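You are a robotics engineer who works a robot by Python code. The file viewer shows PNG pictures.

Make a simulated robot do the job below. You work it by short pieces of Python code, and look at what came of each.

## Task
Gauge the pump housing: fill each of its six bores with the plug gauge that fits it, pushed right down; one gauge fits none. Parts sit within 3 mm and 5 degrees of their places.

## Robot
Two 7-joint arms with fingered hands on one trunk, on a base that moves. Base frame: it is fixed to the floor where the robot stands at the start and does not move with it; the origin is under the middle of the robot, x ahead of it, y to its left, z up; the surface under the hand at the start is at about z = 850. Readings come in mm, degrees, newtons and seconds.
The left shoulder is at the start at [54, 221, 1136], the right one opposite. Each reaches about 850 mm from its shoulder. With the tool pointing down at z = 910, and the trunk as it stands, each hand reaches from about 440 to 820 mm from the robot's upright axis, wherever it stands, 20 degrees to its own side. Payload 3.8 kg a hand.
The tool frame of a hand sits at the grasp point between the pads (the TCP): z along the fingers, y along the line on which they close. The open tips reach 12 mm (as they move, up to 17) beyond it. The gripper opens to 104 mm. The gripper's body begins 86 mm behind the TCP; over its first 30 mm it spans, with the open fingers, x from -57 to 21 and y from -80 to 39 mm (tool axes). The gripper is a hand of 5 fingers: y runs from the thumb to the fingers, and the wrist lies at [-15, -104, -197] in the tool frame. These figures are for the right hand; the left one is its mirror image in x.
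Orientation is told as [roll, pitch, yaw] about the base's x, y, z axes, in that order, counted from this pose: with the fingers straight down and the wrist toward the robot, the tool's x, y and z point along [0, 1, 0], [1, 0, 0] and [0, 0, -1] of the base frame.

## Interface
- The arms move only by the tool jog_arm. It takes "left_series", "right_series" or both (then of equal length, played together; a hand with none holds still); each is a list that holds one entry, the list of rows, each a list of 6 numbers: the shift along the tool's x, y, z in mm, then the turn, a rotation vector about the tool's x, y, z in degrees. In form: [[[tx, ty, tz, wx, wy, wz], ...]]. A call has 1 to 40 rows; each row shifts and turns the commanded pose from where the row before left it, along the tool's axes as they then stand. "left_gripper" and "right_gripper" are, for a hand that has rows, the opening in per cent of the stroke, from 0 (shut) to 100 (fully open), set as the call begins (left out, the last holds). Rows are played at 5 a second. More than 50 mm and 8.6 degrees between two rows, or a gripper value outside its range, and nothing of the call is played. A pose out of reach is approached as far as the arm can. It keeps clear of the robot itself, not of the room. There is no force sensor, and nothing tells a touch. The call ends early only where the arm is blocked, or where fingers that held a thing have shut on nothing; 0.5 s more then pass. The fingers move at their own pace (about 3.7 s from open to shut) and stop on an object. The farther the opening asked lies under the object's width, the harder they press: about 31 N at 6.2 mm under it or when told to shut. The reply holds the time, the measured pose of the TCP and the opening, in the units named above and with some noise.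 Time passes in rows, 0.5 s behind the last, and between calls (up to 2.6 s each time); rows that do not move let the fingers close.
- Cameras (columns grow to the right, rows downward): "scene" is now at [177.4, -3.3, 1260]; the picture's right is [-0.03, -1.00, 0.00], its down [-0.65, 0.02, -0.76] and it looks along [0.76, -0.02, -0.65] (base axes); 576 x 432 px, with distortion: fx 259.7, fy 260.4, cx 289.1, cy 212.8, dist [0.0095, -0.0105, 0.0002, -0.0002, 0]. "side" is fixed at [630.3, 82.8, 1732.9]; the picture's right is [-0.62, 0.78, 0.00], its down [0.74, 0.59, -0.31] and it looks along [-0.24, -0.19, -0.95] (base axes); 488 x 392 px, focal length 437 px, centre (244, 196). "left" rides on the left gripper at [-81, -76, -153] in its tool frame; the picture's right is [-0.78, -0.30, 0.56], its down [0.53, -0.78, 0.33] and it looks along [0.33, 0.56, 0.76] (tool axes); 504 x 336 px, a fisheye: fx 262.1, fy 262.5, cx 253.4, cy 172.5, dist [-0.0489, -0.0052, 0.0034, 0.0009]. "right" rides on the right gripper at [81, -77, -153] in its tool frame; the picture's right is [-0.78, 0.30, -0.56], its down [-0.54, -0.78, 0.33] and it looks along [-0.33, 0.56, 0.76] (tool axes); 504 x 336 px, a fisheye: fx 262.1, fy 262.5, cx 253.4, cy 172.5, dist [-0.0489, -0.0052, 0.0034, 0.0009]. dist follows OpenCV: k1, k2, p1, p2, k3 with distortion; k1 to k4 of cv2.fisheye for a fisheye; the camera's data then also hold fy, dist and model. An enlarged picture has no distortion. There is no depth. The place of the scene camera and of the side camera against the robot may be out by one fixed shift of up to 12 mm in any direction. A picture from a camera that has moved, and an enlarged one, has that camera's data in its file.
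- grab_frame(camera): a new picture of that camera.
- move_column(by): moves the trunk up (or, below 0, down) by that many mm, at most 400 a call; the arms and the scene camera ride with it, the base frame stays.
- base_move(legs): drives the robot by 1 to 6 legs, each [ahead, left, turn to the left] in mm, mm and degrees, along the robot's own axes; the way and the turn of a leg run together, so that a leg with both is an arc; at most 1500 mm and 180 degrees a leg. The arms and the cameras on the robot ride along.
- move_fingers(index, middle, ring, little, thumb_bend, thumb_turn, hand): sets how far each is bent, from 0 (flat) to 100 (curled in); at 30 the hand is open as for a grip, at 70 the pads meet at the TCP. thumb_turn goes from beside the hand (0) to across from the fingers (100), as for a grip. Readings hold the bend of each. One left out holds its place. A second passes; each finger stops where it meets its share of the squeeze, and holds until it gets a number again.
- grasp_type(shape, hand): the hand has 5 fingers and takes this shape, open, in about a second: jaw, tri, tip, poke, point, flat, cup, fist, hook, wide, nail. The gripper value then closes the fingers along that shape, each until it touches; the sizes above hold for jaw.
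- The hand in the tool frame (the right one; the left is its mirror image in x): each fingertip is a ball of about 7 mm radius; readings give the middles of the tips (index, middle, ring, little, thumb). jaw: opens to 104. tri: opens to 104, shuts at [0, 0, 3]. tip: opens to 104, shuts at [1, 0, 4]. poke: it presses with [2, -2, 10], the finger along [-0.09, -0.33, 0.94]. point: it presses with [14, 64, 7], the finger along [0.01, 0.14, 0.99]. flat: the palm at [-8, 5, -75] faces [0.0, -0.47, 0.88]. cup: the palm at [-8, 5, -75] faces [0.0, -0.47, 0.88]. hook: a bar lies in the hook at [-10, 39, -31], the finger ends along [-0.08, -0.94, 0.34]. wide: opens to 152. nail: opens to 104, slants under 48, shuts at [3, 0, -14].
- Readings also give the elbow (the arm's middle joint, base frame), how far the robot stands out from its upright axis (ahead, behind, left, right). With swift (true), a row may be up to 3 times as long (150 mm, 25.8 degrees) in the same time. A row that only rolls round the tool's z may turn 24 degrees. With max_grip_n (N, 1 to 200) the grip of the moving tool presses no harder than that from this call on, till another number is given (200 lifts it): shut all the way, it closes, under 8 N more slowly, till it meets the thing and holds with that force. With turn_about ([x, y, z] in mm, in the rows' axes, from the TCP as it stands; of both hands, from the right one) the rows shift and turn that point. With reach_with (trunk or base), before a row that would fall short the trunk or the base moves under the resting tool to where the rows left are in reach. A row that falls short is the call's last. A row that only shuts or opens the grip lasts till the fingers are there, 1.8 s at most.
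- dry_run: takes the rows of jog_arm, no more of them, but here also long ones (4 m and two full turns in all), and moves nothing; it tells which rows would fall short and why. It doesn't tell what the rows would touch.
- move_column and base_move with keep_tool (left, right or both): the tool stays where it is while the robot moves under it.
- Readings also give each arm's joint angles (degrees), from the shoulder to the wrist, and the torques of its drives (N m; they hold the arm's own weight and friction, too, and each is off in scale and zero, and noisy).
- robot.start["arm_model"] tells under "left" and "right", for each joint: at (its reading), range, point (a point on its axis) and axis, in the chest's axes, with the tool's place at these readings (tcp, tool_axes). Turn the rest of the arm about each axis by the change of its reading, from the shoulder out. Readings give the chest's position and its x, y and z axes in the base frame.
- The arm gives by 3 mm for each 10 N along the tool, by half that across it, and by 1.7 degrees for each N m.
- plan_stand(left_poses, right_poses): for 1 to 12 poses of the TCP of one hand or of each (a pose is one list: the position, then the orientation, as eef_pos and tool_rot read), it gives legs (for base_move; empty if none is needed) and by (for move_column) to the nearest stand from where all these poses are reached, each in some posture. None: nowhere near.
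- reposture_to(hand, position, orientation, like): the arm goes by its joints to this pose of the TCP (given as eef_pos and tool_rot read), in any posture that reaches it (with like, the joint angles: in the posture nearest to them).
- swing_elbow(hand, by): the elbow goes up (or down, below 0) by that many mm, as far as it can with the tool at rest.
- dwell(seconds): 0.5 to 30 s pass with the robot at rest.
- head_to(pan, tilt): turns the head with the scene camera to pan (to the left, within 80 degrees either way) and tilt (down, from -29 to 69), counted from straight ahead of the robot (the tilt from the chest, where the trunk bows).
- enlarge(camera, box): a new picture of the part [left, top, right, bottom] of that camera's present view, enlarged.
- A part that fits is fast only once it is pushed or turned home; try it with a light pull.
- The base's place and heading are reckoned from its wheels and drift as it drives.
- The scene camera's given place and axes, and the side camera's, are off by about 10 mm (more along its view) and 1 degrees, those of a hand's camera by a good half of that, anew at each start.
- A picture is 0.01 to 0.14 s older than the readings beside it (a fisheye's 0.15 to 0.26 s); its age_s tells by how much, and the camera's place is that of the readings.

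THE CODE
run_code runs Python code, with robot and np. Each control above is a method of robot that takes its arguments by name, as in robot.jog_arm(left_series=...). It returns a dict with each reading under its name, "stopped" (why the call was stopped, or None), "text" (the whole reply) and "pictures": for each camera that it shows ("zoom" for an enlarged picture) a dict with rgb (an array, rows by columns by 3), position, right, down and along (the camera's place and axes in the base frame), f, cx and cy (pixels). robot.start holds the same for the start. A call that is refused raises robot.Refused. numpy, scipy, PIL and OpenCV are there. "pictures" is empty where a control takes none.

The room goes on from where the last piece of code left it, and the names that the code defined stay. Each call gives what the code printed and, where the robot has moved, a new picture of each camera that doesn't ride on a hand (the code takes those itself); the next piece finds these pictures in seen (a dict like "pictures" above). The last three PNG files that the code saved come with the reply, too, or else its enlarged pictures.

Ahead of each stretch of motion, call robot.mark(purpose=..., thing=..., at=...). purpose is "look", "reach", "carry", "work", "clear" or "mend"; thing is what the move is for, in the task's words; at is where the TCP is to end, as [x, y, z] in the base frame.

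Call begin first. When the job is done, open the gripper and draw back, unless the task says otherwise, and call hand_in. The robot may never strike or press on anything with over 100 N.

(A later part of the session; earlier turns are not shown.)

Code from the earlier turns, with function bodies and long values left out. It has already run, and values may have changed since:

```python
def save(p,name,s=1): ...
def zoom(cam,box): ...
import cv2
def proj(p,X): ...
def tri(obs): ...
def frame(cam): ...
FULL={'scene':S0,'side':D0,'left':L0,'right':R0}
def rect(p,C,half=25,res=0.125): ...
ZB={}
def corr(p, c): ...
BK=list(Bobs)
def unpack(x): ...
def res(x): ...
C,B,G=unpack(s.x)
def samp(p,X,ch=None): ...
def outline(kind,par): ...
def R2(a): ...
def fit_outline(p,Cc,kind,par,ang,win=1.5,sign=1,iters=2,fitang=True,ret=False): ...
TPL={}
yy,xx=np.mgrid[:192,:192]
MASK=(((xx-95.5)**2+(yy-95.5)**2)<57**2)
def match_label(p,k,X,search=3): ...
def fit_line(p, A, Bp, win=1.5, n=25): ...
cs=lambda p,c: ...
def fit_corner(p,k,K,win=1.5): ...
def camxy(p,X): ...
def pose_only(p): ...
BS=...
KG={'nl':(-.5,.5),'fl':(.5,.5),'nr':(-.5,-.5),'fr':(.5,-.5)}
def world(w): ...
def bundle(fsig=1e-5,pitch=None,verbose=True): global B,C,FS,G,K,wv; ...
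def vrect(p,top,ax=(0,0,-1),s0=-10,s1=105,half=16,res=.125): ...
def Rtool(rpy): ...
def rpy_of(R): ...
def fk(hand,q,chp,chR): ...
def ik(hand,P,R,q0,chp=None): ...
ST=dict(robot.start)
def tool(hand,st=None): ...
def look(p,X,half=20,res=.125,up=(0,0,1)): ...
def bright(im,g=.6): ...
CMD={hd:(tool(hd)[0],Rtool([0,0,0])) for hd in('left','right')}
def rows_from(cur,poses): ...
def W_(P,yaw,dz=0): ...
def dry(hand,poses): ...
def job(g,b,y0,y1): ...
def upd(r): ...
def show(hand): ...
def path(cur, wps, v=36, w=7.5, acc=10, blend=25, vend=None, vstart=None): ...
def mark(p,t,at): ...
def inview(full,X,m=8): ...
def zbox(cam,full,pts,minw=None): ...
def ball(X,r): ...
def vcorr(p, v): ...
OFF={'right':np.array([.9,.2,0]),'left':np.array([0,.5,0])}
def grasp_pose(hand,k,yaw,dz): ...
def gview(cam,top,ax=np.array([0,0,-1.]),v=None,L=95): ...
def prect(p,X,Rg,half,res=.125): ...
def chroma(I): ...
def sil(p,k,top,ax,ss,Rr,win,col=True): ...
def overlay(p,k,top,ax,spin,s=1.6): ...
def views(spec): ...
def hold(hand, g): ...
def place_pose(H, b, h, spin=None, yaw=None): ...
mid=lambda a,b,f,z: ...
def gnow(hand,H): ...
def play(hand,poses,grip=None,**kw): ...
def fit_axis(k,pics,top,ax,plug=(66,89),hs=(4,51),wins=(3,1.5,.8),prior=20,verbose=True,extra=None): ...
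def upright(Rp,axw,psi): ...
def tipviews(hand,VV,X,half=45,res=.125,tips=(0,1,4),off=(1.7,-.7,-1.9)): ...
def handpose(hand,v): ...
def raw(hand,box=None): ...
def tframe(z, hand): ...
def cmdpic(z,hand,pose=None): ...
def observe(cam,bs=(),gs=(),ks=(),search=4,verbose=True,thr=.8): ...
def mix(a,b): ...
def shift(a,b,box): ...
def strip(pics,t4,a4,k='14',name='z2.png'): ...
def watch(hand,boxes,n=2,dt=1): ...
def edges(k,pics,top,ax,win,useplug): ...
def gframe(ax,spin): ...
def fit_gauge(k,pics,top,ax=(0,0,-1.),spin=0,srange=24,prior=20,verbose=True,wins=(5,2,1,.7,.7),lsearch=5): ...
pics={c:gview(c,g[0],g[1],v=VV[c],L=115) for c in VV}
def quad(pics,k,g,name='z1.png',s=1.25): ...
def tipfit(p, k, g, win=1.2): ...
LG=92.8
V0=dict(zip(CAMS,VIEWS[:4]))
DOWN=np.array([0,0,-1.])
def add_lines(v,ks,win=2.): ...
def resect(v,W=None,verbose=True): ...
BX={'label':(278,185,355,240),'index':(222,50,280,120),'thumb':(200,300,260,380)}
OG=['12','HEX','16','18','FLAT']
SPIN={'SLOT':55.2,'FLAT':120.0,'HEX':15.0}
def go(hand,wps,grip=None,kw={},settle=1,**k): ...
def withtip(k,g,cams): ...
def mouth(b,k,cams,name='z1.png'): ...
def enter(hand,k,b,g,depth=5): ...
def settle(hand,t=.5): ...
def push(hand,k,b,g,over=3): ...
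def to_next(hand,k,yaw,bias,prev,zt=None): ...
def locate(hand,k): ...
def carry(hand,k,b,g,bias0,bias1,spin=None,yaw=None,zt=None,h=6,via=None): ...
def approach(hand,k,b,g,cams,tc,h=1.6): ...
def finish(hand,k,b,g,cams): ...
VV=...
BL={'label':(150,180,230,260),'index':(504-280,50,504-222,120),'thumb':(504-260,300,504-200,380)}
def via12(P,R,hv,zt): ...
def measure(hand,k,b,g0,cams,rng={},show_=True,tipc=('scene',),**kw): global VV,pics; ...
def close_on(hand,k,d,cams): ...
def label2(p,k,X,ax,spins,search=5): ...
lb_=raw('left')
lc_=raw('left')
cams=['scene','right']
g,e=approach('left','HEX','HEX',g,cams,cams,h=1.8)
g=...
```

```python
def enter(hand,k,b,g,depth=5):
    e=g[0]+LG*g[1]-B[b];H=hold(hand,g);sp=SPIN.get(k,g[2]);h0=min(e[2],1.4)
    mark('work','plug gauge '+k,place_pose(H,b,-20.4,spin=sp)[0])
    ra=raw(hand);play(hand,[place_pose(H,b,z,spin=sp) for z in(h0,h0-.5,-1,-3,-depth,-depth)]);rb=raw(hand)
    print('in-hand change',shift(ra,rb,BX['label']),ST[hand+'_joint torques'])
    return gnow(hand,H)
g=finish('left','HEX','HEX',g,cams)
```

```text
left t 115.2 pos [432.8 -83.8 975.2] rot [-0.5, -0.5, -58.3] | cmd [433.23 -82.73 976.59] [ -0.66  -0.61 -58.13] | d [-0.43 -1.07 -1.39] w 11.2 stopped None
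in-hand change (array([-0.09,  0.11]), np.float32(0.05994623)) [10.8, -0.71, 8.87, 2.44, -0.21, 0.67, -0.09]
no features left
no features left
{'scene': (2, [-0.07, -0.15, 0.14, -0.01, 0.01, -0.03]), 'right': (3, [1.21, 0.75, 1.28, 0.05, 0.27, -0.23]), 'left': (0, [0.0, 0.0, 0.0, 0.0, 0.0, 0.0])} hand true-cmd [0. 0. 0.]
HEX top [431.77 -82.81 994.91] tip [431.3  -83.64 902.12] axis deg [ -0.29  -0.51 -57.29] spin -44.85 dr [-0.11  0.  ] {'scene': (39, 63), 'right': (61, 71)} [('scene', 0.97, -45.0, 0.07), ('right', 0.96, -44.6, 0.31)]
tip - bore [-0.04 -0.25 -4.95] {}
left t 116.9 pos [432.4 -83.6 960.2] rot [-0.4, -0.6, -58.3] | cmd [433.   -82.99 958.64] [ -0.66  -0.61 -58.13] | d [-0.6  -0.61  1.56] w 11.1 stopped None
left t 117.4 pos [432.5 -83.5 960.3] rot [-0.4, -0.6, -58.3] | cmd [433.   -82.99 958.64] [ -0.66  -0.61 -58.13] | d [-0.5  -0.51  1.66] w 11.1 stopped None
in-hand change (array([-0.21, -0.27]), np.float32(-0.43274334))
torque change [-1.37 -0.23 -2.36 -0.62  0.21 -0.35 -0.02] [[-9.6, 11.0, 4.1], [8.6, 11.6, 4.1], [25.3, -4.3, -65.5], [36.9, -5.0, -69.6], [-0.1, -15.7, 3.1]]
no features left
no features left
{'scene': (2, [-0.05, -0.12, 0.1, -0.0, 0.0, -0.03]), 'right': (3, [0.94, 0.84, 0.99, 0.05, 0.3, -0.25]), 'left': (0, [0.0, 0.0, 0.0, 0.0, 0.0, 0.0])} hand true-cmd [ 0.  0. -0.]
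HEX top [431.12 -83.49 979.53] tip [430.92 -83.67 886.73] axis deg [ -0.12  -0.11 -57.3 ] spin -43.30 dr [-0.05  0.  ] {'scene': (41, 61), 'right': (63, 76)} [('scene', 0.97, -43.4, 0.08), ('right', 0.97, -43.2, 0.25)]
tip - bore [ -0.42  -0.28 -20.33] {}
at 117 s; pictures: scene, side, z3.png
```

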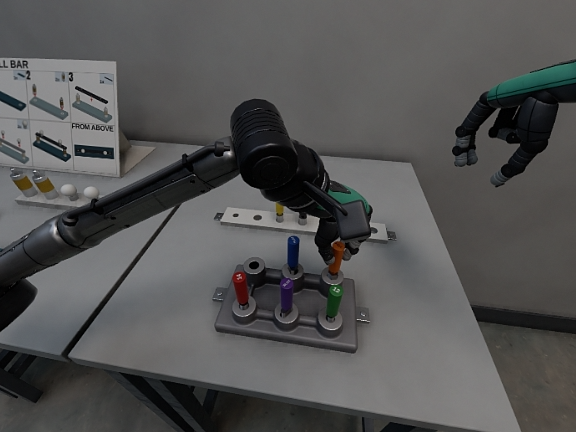

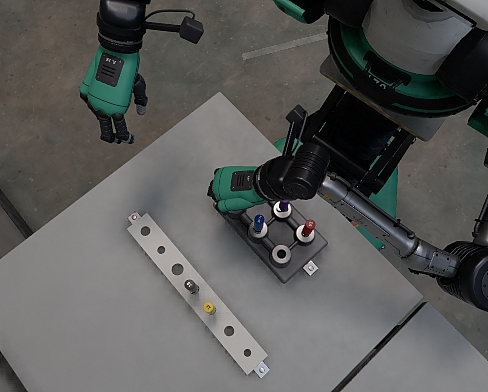

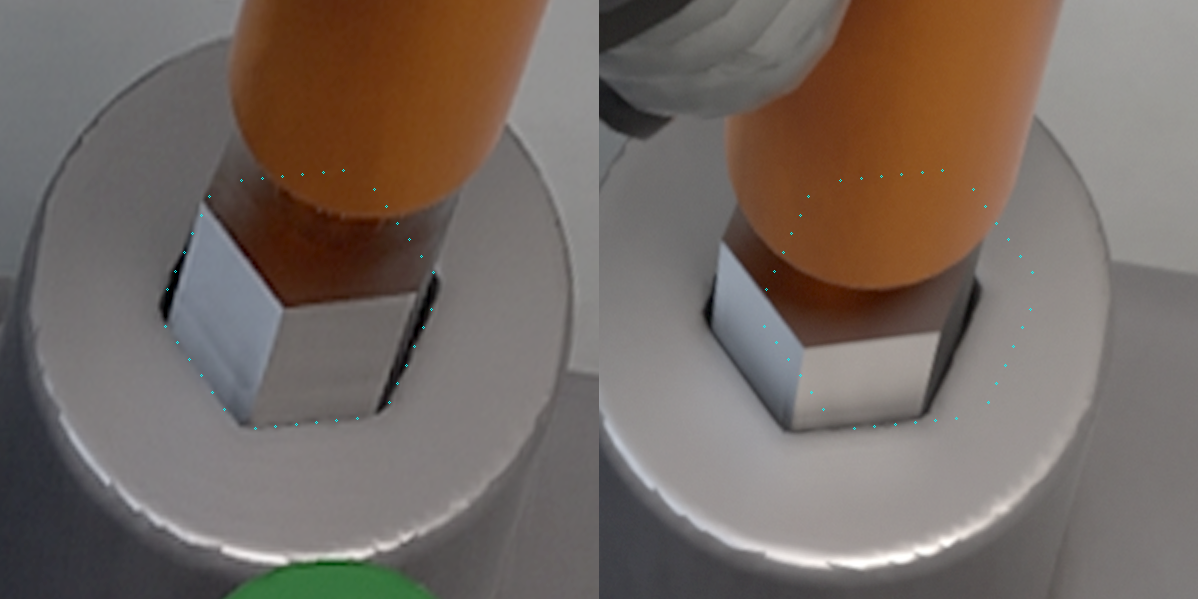

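```python
OB=['FL'];OFF['left']=np.array([-.4,-3.3,0])
to_next('left','16',-28,np.array([.4,-.9,-.5]),'HEX',zt=1018)
v,gi=locate('left','16');l0=raw('left');save(bright(l0['rgb'],.7),'z2.png',1.2)
d=gi-OFF['left'];print(d)
if np.linalg.norm(d[:2])<2.5 and len(v['obs'])>=2: g=close_on('left','16',[d[0],d[1],0],['scene','left','right'])
```

```text
15 every row is in reach
left t 119.1 pos [431.9 -83.7 957.4] rot [-0.4, -0.5, -58.3] | cmd [433.   -82.99 958.64] [ -0.66  -0.61 -58.13] | d [-1.1  -0.71 -1.24] w 31.9 stopped None
left t 122.6 pos [616.4   3.7 924.9] rot [-0.1, 0.1, -27.9] | cmd [618.52   5.2  925.95] [  0.   0. -28.] | d [-2.12 -1.5  -1.05] w 31.9 stopped None
left t 123.1 pos [616.3   3.8 925. ] rot [-0.1, 0.1, -27.9] | cmd [618.52   5.2  925.95] [  0.   0. -28.] | d [-2.22 -1.4  -0.95] w 31.9 stopped None
[77.8, 22.3, -63.2, 83.3, 52.2, -71.6, 26.0] [[-8.6, 22.8, 3.8], [8.8, 22.8, 4.1], [24.6, -7.3, -55.3], [37.3, -8.0, -61.9], [0.3, -24.0, 2.9]]
resect left GGKK 3 [ 0.33 -1.23  0.53 -0.09  0.24 -0.06] cost 3.3
true-cmd [ 0.01 -1.39 -0.68] [ -0.19   0.18 -27.99] gauge in tool [  0.15  -3.24 -19.17] ['16', '18', 'nr', 'fr']
[  0.55   0.06 -19.17]
left t 124.8 pos [617.7   5.3 924.2] rot [-0.1, 0.1, -27.9] | cmd [618.83   5.66 925.95] [  0.   0. -28.] | d [-1.13 -0.36 -1.75] w 9.8 stopped None
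left t 125.9 pos [617.7   5.5 924.2] rot [-0.1, 0.1, -27.9] | cmd [618.83   5.66 925.95] [  0.   0. -28.] | d [-1.13 -0.16 -1.75] w 9.0 stopped None
[[-8.8, 9.9, 3.1], [7.5, 11.7, 3.8], [25.3, -4.7, -64.9], [37.4, -5.0, -69.6], [-0.3, -16.1, 2.7]] [67.0, 66.0, 100.0, 100.0, 65.0, 100.0]
{'scene': (3, [-0.04, -0.3, -0.03, -0.03, 0.01, -0.0]), 'left': (4, [0.25, -0.43, 1.05, 0.01, 0.24, -0.06]), 'right': (2, [0.85, 0.31, 1.14, -0.01, 0.33, -0.24])} hand true-cmd [ 0.22 -0.92 -1.24]
16 top [616.28   6.79 944.46] tip [615.35   6.19 851.67] axis deg [ -0.57  -0.37 -57.29] spin -1.95 dr [0.01 0.  ] {'scene': (78, 99), 'left': (82, 114), 'right': (84, 115)} [('scene', 0.89, -1.6, 0.1), ('left', 0.97, -1.6, 0.18), ('right', 0.97, -2.3, 0.05)]
gauge in tool [ 0.3  -3.52  1.25]
at 126 s; pictures: scene, side, z2.png, z1.png
```

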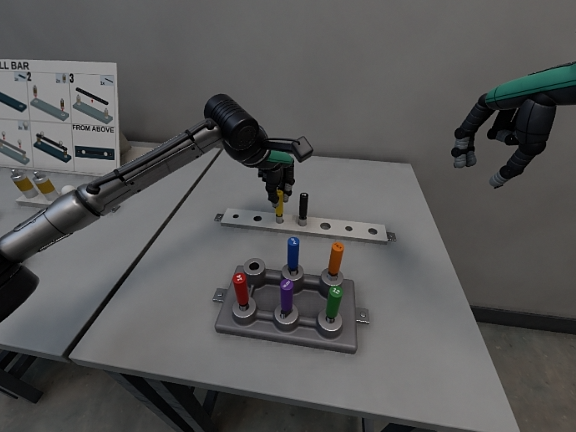

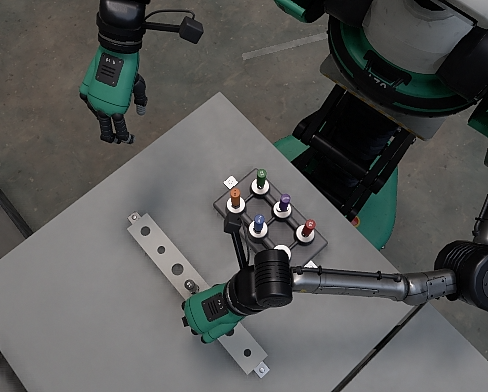

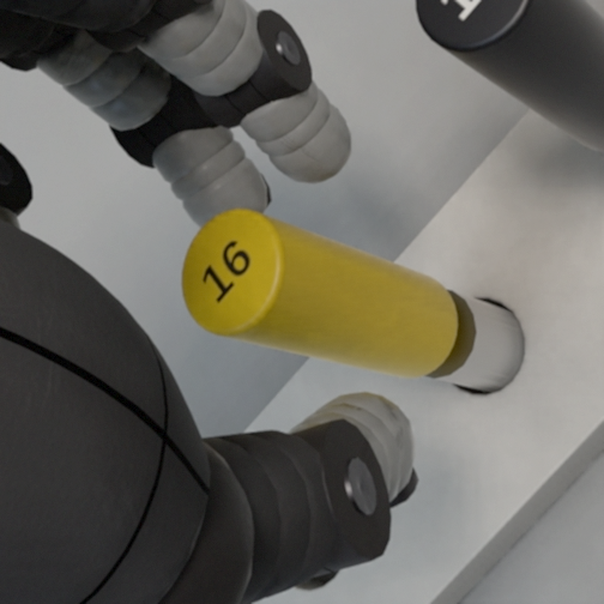

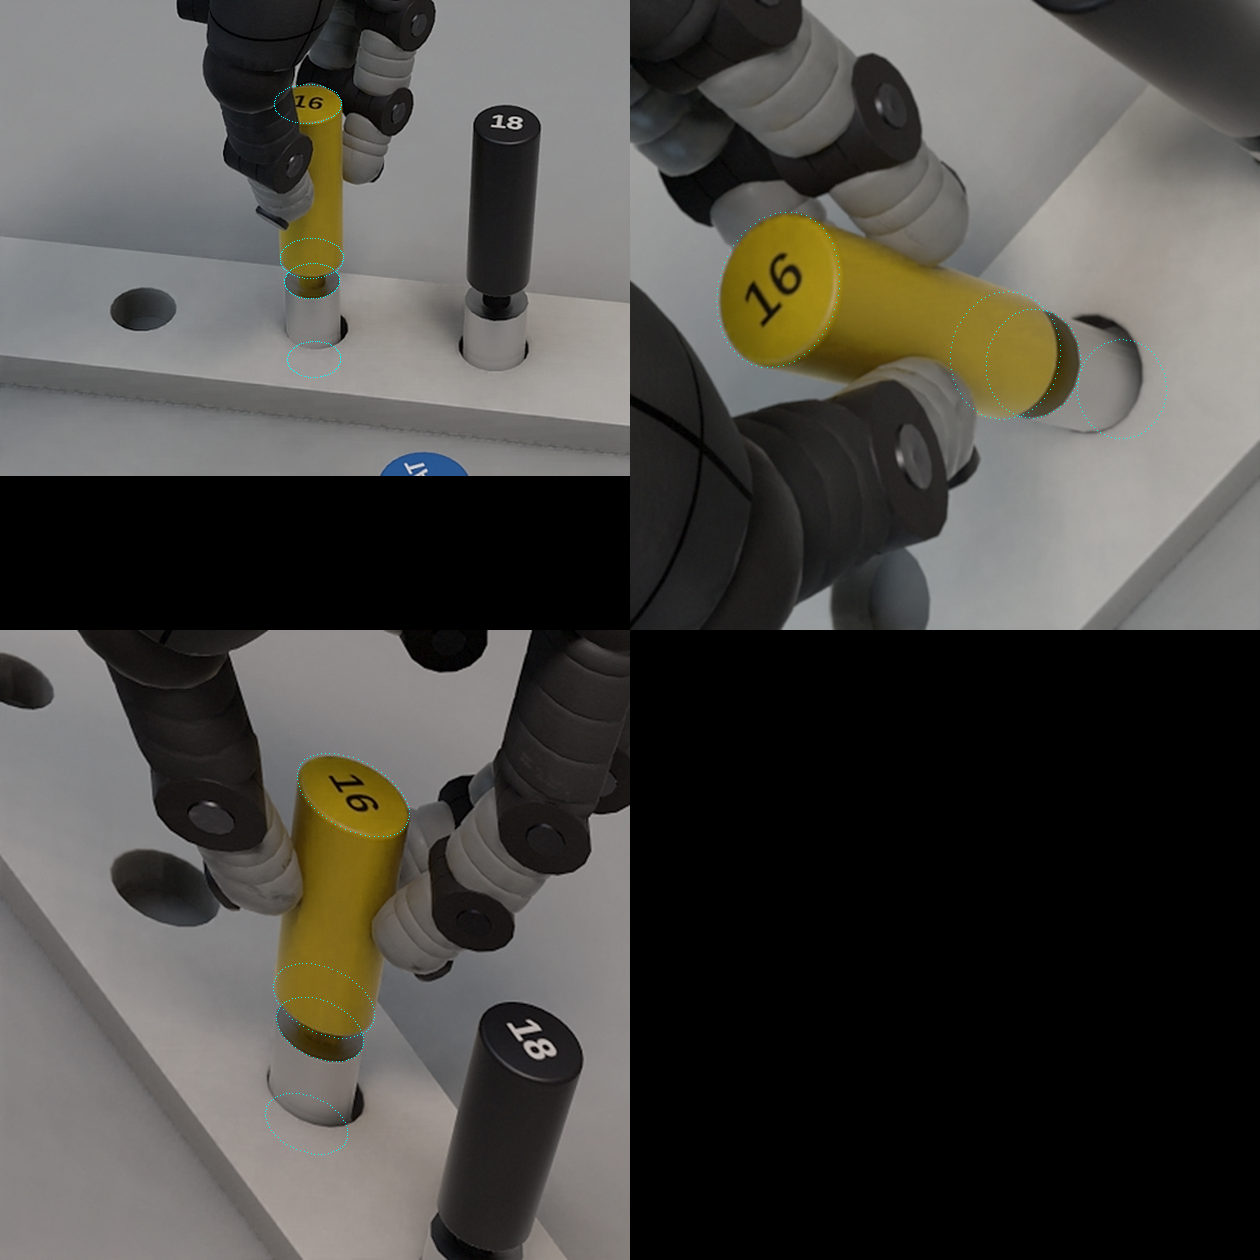

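```python
g=carry('left','16','FL',g,np.array([.2,-1.,-.9]),np.array([.1,-1.6,-.5]),yaw=-36,zt=10,h=6.5)
g=measure('left','16','FL',g,['scene','right'],tipc=('scene','right'),wins=(4,2,1,.7,.7))
```

```text
14 [455.77  46.04 987.47] [  0.6   -0.33 -36.  ] every row is in reach
left t 129.0 pos [456.1  44.7 987.4] rot [0.5, 0.0, -35.8] | cmd [455.77  46.04 987.47] [  0.6   -0.33 -36.  ] | d [ 0.33 -1.34 -0.07] w 9.0 stopped None
left t 129.5 pos [456.2  44.8 987.6] rot [0.5, 0.1, -35.8] | cmd [455.77  46.04 987.47] [  0.6   -0.33 -36.  ] | d [ 0.43 -1.24  0.13] w 9.0 stopped None
[[-8.8, 9.9, 3.1], [7.5, 11.7, 3.8], [25.9, -5.1, -64.8], [37.4, -5.0, -69.6], [-0.3, -16.1, 2.7]] [73.9, 42.3, -55.3, 124.2, 61.0, -84.5, 35.1]
{'scene': (1, [0.01, -0.02, -0.0, 0.01, 0.01, -0.0]), 'right': (2, [0.89, 0.33, 0.98, -0.01, 0.33, -0.24]), 'left': (3, [0.16, -1.8, 1.8, -0.08, 0.2, -0.06])} hand true-cmd [ 1.05 -1.86 -1.29]
16 top [ 454.07   46.81 1006.1 ] tip [454.15  45.29 913.32] axis deg [  0.05  -0.94 -57.29] spin -9.08 dr [0.05 0.05] {'scene': (89, 113), 'right': (99, 114)} [('scene', 0.98, -9.1, 0.17), ('right', 0.87, -9.0, 0.68)]
tip - bore [ 0.9  -1.55  6.25] {'scene': (array([-0.19,  0.03]), 31, 33), 'right': (array([-0.04,  1.06]), 15, 34)}
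at 130 s; pictures: scene, side, z1.png
```

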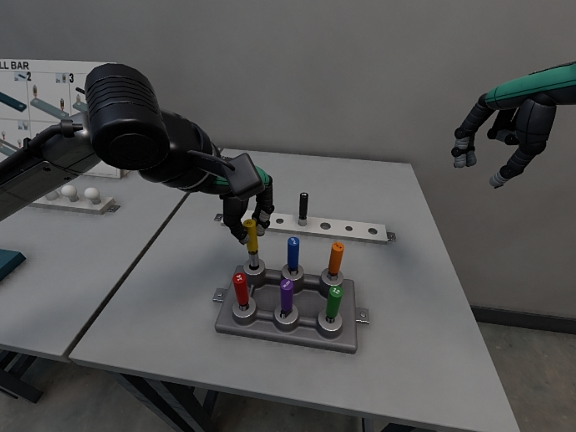

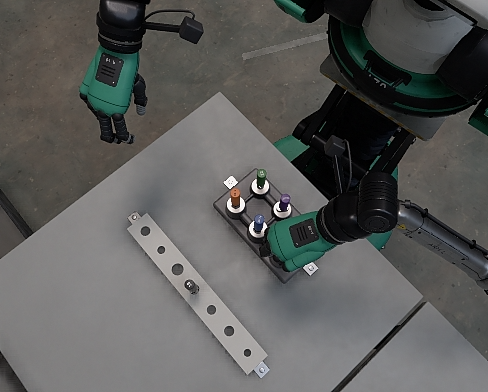

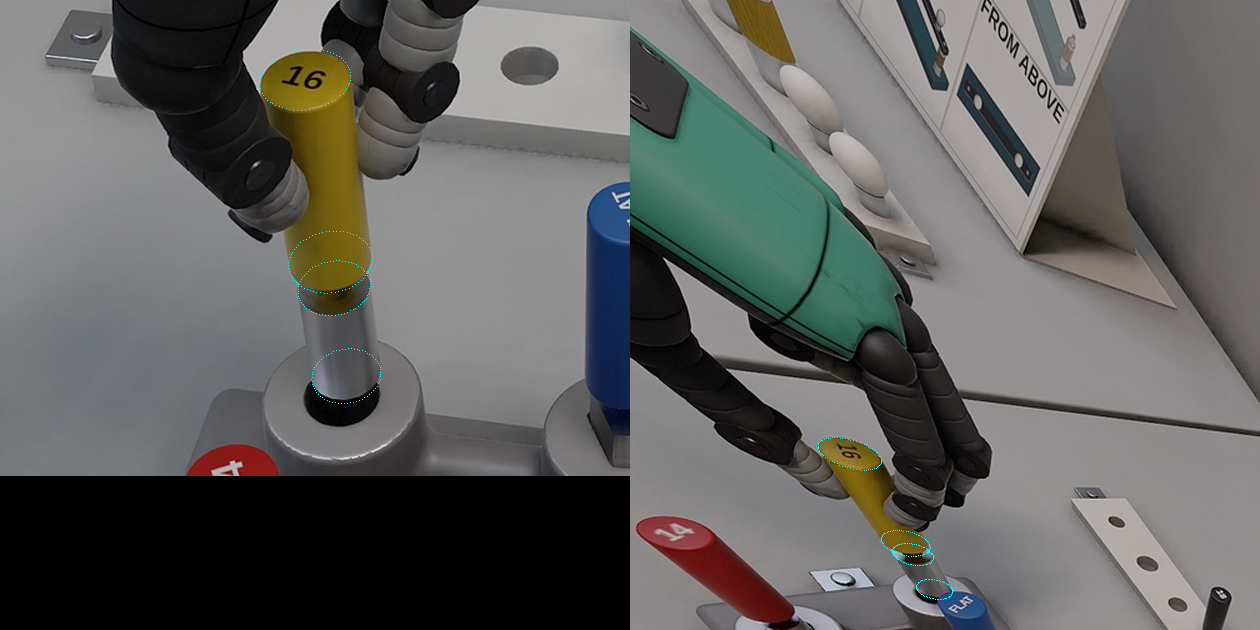

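```python
cams=['scene','right']
g,e=approach('left','16','FL',g,cams,['scene'],h=1.9)
if np.linalg.norm(e[:2])<1.1: g=finish('left','16','FL',g,cams)
```

```text
left t 130.6 pos [455.2  45.  981.4] rot [1.2, 0.2, -35.8] | cmd [454.97  46.37 983.12] [  1.38   0.15 -36.  ] | d [ 0.23 -1.37 -1.72] w 9.9 stopped None
left t 131.1 pos [455.2  45.  981.4] rot [1.2, 0.2, -35.8] | cmd [454.97  46.37 983.12] [  1.38   0.15 -36.  ] | d [ 0.23 -1.37 -1.72] w 9.8 stopped None
{'scene': (1, [0.02, -0.02, -0.0, 0.01, 0.01, 0.0]), 'right': (2, [0.86, 0.33, 1.1, -0.01, 0.33, -0.24]), 'left': (3, [0.53, -1.47, 1.71, 0.05, 0.14, -0.14])} hand true-cmd [ 0.93 -2.   -1.4 ]
16 top [ 453.11   45.82 1002.43] tip [453.01  48.84 909.67] axis deg [ -0.07   1.86 -57.27] spin -8.41 dr [0.07 0.06] {'scene': (90, 115), 'right': (84, 110)} [('scene', 0.98, -8.4, 0.78), ('right', 0.89, -8.7, 0.04)]
tip - bore [-0.23  2.    2.61] {'scene': (array([-0.93, -0.12]), 32, 33)}
error [-1.18  1.87  2.61] [ -0.65   1.78 -57.26]
at 131 s; pictures: scene, side, z2.png
```

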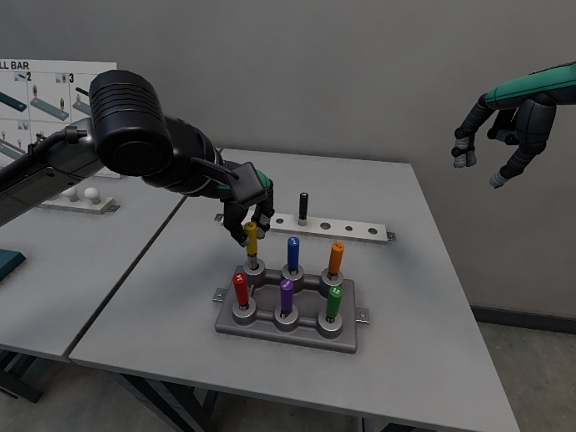

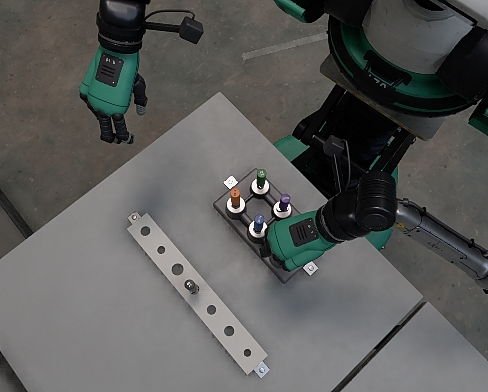

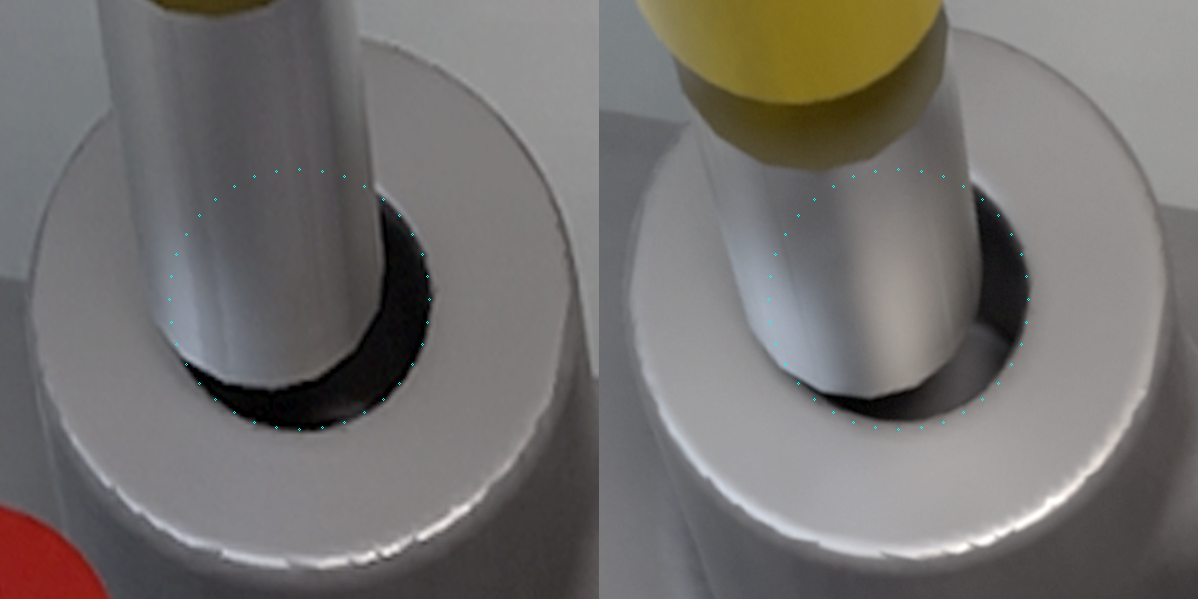

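```python
top=np.array([453.1,45.8,1001.5]);a=B['FL']+[-.4,1.95,1.7]-top;g=(top,a/np.linalg.norm(a),g[2]);print(tipfit(pics['scene'],'16',g))
_l2=label2
def label2(p,k,*a,**kw):
    r=_l2(p,k,*a,**kw);return r if r[0]>.91 else(0.,)+r[1:]
g,e=approach('left','16','FL',g,cams,['scene'],h=1.4)
if np.linalg.norm(e[:2])<1.1: g=finish('left','16','FL',g,cams)
```

```text
(array([-0.06,  0.05]), 32, 33)
left t 131.7 pos [454.2  46.7 981.1] rot [0.1, -1.1, -35.8] | cmd [455.17  46.81 982.89] [ -0.02  -1.11 -35.99] | d [-0.97 -0.11 -1.79] w 9.8 stopped None
left t 132.2 pos [454.3  46.5 981.1] rot [0.1, -1.1, -35.8] | cmd [455.17  46.81 982.89] [ -0.02  -1.11 -35.99] | d [-0.87 -0.31 -1.79] w 9.8 stopped None
{'scene': (1, [0.02, -0.02, -0.0, 0.01, 0.01, 0.0]), 'right': (2, [0.85, 0.33, 1.19, -0.01, 0.33, -0.24]), 'left': (3, [0.99, -1.46, 1.62, -0.01, -0.01, 0.02])} hand true-cmd [ 0.86 -1.8  -1.24]
16 top [ 452.74   47.16 1001.03] tip [453.31  47.43 908.24] axis deg [  0.35   0.17 -57.29] spin -9.10 dr [0.07 0.05] {'scene': (85, 108), 'right': (88, 107)} [('scene', 0.98, -9.1, 0.15)]
tip - bore [0.07 0.59 1.17] {'scene': (array([-0.16,  0.05]), 33, 33)}
error [-0.09  0.64  1.17] [  0.25   0.2  -57.29]
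left t 133.7 pos [454.2  45.2 976. ] rot [-0.5, -1.1, -35.8] | cmd [455.6   46.43 976.71] [ -0.33  -1.02 -35.98] | d [-1.4  -1.23 -0.71] w 9.8 stopped None
in-hand change (array([ 0.06, -0.1 ]), np.float32(-0.099722825)) [9.52, 1.2, 7.91, 1.88, -0.41, 0.55, -0.02]
{'scene': (1, [0.01, -0.02, -0.0, 0.01, 0.01, 0.0]), 'right': (2, [0.83, 0.31, 1.19, -0.01, 0.33, -0.24]), 'left': (2, [1.03, -1.18, 0.93, 0.1, 0.03, -0.15])} hand true-cmd [ 0.28 -1.97 -0.91]
16 top [454.05  46.5  995.1 ] tip [453.68  46.49 902.3 ] axis deg [ -0.23  -0.01 -57.3 ] spin -9.08 dr [0.07 0.05] {'scene': (84, 106), 'right': (78, 105)} [('scene', 0.98, -9.1, 0.14)]
tip - bore [ 0.44 -0.35 -4.77] {}
left t 135.5 pos [453.6  45.5 958.6] rot [-0.5, -1.1, -35.8] | cmd [455.09  46.67 958.58] [ -0.33  -1.02 -35.98] | d [-1.49 -1.17  0.02] w 9.9 stopped None
left t 136.0 pos [453.6  45.5 958.6] rot [-0.5, -1.1, -35.8] | cmd [455.09  46.67 958.58] [ -0.33  -1.02 -35.98] | d [-1.49 -1.17  0.02] w 9.9 stopped None
in-hand change (array([-0.26,  0.07]), np.float32(0.3581515))
torque change [-0.69 -0.35 -1.11  0.15  0.35 -0.26 -0.09] [[-9.3, 9.6, 3.6], [8.6, 10.2, 3.3], [25.9, -5.1, -64.8], [37.4, -5.0, -69.6], [-0.5, -14.3, 2.5]]
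{'scene': (1, [0.01, -0.01, -0.0, 0.01, 0.0, -0.0]), 'right': (2, [0.83, 0.35, 1.06, -0.01, 0.32, -0.26]), 'left': (1, [0.19, -1.21, -0.28, 0.19, 0.02, 0.04])} hand true-cmd [ 0.3  -1.7   0.63]
16 top [452.68  46.69 980.  ] tip [453.51  46.48 887.2 ] axis deg [  0.51  -0.13 -57.29] spin -8.55 dr [0.08 0.07] {'scene': (63, 75), 'right': (60, 73)} [('scene', 0.98, -8.3, 0.61), ('right', 0.98, -8.8, 0.04)]
tip - bore [  0.27  -0.36 -19.87] {}
at 136 s; pictures: scene, side, z2.png, z3.png
```

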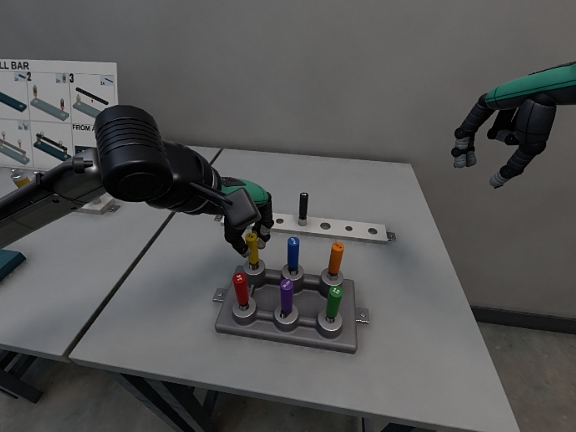

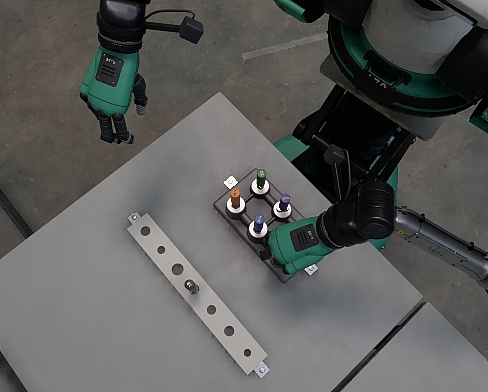

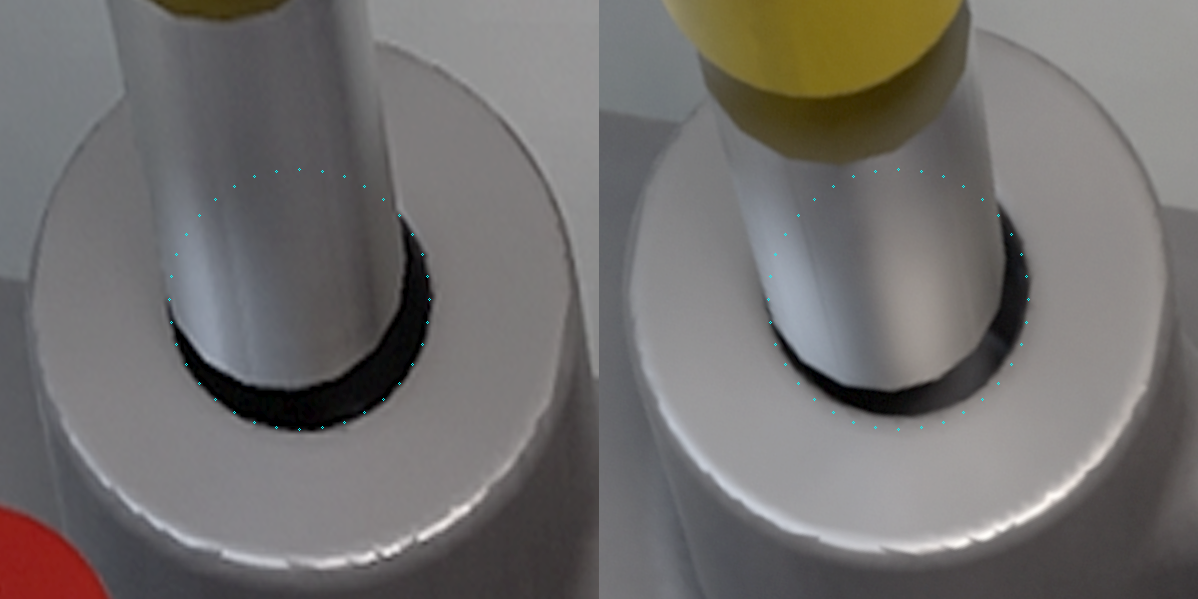

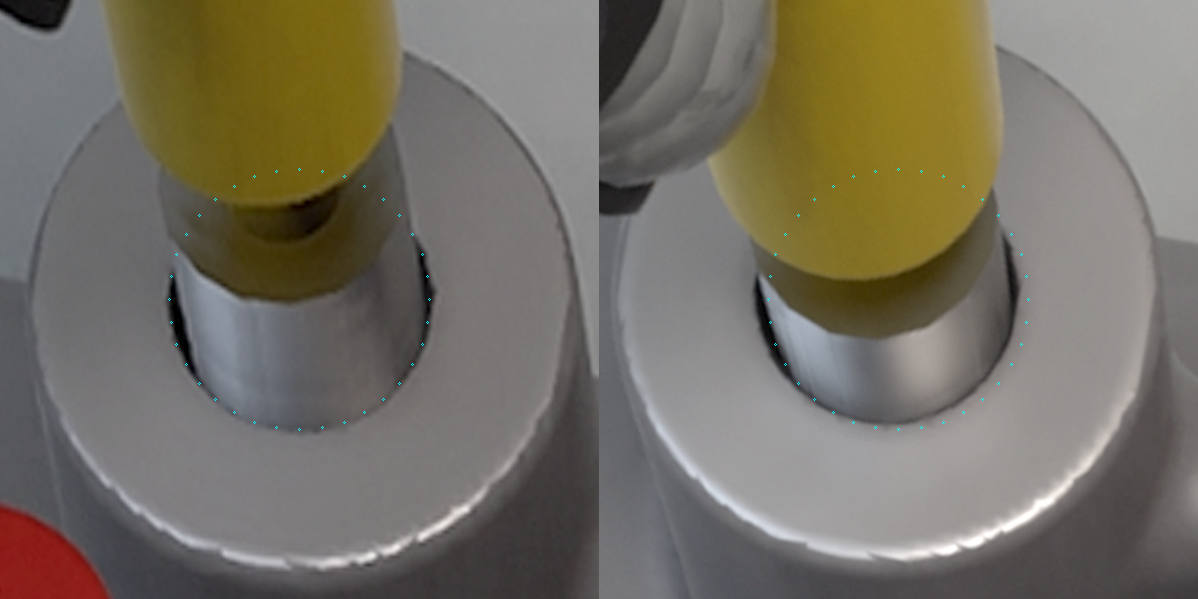

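```python
label2=_l2
PL={'14':('NL',120),'SLOT':('SLOT',55),'12':('NR',-26),'16':('FL',-9),'FLAT':('FLAT',120),'HEX':('HEX',-44)}
def heights(keys,cams):
    V={c:resect(observe(c,[],['18'],list(KG),verbose=False,search=5)) for c in cams}
    for k in keys:
        b,sp=PL[k];X=B[b]+[0,0,72.5];o=[]
        for c in cams:
            fc=vcorr(FULL[c],V[c])
            if not inview(fc,X): continue
            p=vcorr(zbox(c,fc,ball(X,16)),V[c]);sc,s_,Y=label2(p,k,X,DOWN,sp+np.arange(-10,11,2.),4)
            if sc>.85: o.append((p,proj(p,Y)[0],c))
        if len(o)>1:
            Y,e=tri([x[:2] for x in o]);print(k,'in',b,'top-bore',Y-B[b],'depth %.2f'%(LG-(Y-B[b])[2]),[x[2] for x in o],e)
        else: print(k,'seen by',[x[2] for x in o])
heights(['14','SLOT','12','FLAT','HEX'],['scene','side','right'])
rows=[]
for cam in('scene','left'):
    row=[]
    for k in BK:
        p=vcorr(ZB[cam,k],V0[cam]);im=bright(rect(p,B[k]-[0,0,20.2],14,.125),.55).copy()
        P_,N=outline(*BS[k][:2]);P_=(P_-.3*N)@R2(BS[k][2]).T
        for q in P_: cv2.circle(im,(int(round(111.5-q[1]*8)),int(round(111.5-q[0]*8))),0,(255,0,0))
        row.append(im)
    rows.append(np.hstack(row))
save(np.vstack(rows),'z1.png',1.15)
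```

```text
resect scene GK 0 [ 0.06  0.    0.09  0.01 -0.   -0.01] cost 0.0
resect side GKKKK 0 [-0.04  0.09 -0.07  0.01  0.01 -0.01] cost 0.3
resect right GK 0 [ 0.86  0.36  0.98 -0.01  0.32 -0.26] cost 1.6
14 seen by ['scene']
SLOT in SLOT top-bore [ 0.05 -0.16 72.76] depth 20.04 ['scene', 'side'] [0.1, 0.1]
12 in NR top-bore [ 0.19  0.22 73.01] depth 19.79 ['scene', 'side', 'right'] [0.3, 0.2, 0.4]
FLAT in FLAT top-bore [ 0.31 -0.15 72.69] depth 20.11 ['scene', 'side', 'right'] [0.3, 0.1, 0.4]
HEX in HEX top-bore [ 0.32  0.18 72.73] depth 20.07 ['scene', 'side', 'right'] [0.3, 0.2, 0.4]
at 136 s; pictures: z1.png
```

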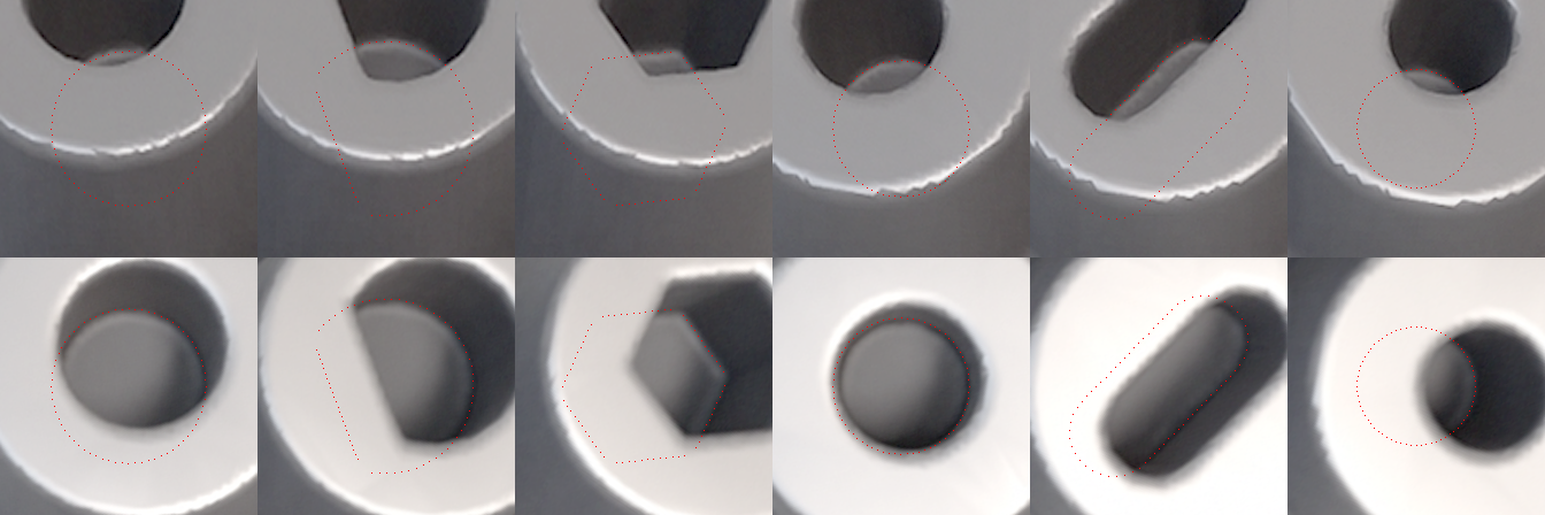

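```python
P,R=CMD['left'];park=(np.array([470,235,1085.]),Rtool([0,0,-20]))
ps=path(CMD['left'],[(P+[0,0,60],R),park],v=32,w=8,acc=8,blend=16);t=dry('left',ps);print(t.split('\n')[0]);assert t.startswith('every')
mark('clear','plug gauge 16',park[0]);play('left',[CMD['left']],grip=34);play('left',ps);settle('left')
heights(list(PL),['scene','side','right','left'])
v=observe('side',[],['18'],list(KG))
save(bright(zoom('scene',[205,180,405,360])['rgb'],.8),'z1.png',2)
```

```text
every row is in reach
left t 137.7 pos [454.   45.2 956.8] rot [-0.5, -1.0, -35.8] | cmd [455.09  46.67 958.58] [ -0.33  -1.02 -35.98] | d [-1.09 -1.47 -1.78] w 36.1 stopped None
left t 140.8 pos [ 469.4  233.5 1085.2] rot [0.1, 0.3, -19.9] | cmd [ 470.  235. 1085.] [  0.   0. -20.] | d [-0.6 -1.5  0.2] w 36.1 stopped None
left t 141.3 pos [ 470.2  232.9 1084.1] rot [0.1, 0.3, -19.9] | cmd [ 470.  235. 1085.] [  0.   0. -20.] | d [ 0.2 -2.1 -0.9] w 36.1 stopped None
resect scene GKKK 0 [ 0.2   0.02 -0.19  0.   -0.01 -0.01] cost 0.5
resect side GKKKK 0 [-0.01  0.07 -0.05  0.01  0.   -0.  ] cost 0.2
resect right GK 0 [ 0.89  0.31  0.92  0.    0.32 -0.26] cost 1.6
resect left GKKKK 0 [ 1.23 -2.18  0.71 -0.24 -0.01  0.18] cost 2.7
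14 in NL top-bore [-0.16 -0.47 72.7 ] depth 20.10 ['scene', 'side', 'left'] [0.1, 0.0, 0.1]
SLOT in SLOT top-bore [ 0.08 -0.18 72.71] depth 20.09 ['scene', 'side', 'left'] [0.1, 0.0, 0.1]
12 in NR top-bore [ 0.13  0.2  72.95] depth 19.85 ['scene', 'side', 'right'] [0.3, 0.2, 0.4]
16 in FL top-bore [ 0.25  0.04 72.7 ] depth 20.10 ['scene', 'side', 'right', 'left'] [0.3, 0.1, 0.4, 0.1]
FLAT in FLAT top-bore [ 0.26 -0.16 72.7 ] depth 20.10 ['scene', 'side', 'right', 'left'] [0.3, 0.1, 0.3, 0.1]
HEX in HEX top-bore [ 0.3   0.16 72.77] depth 20.03 ['scene', 'side', 'right', 'left'] [0.3, 0.1, 0.3, 0.1]
G 18 [ 0.06 -0.01  0.  ] 0.99
K nl [ 0.1  -0.02  0.  ] 0.02
K fl [ 0.1  -0.02  0.  ] 0.01
K nr [ 0.05 -0.01  0.  ] 0.03
K fr [0.11 0.03 0.  ] 0.03
at 141 s; pictures: scene, side, z1.png
```

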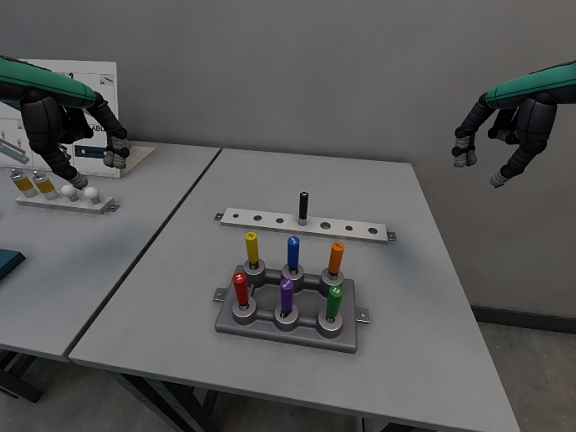

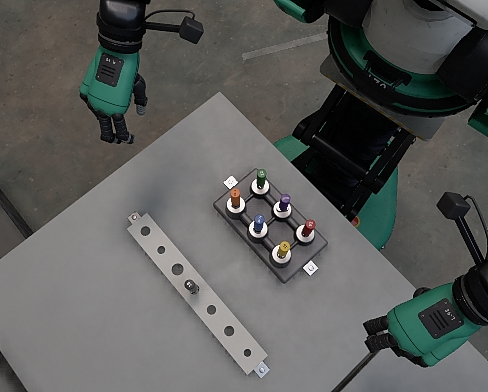

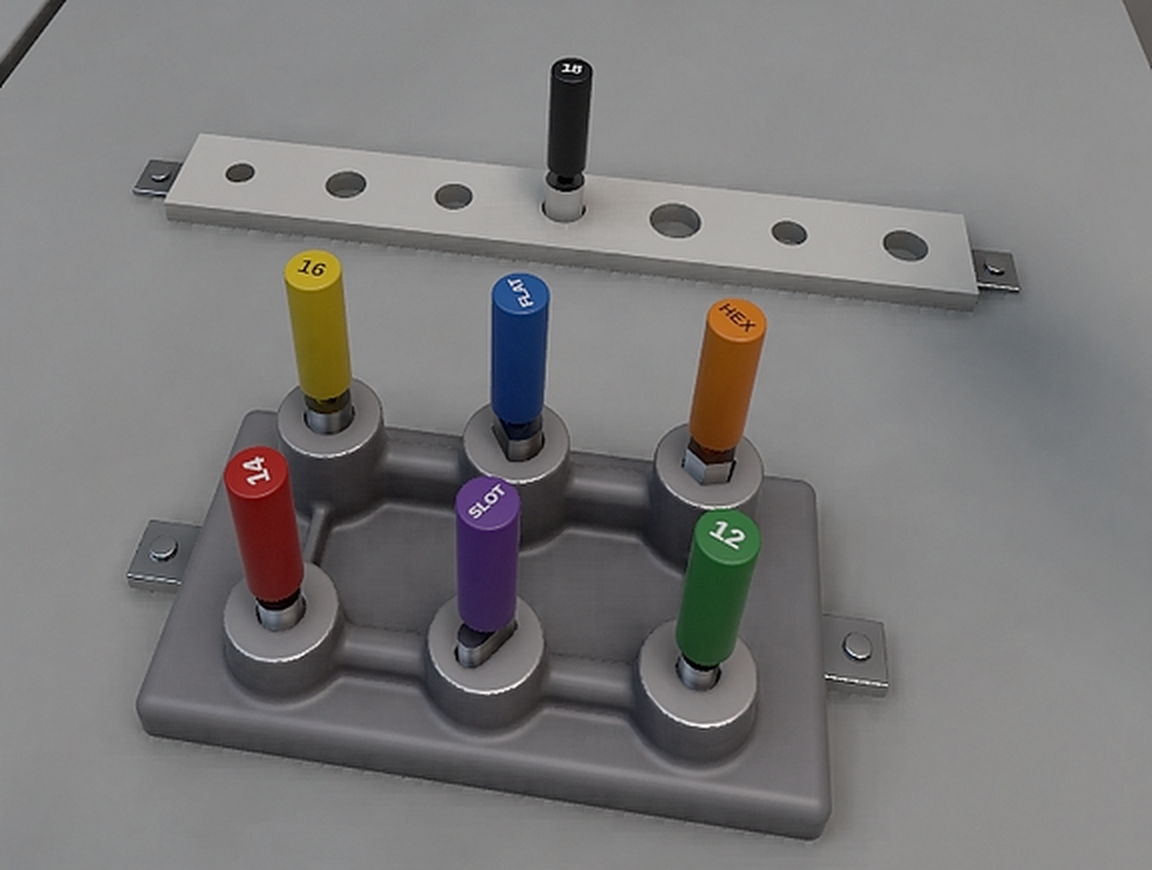

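Request:
hand_in()

```text
Handed in.
```

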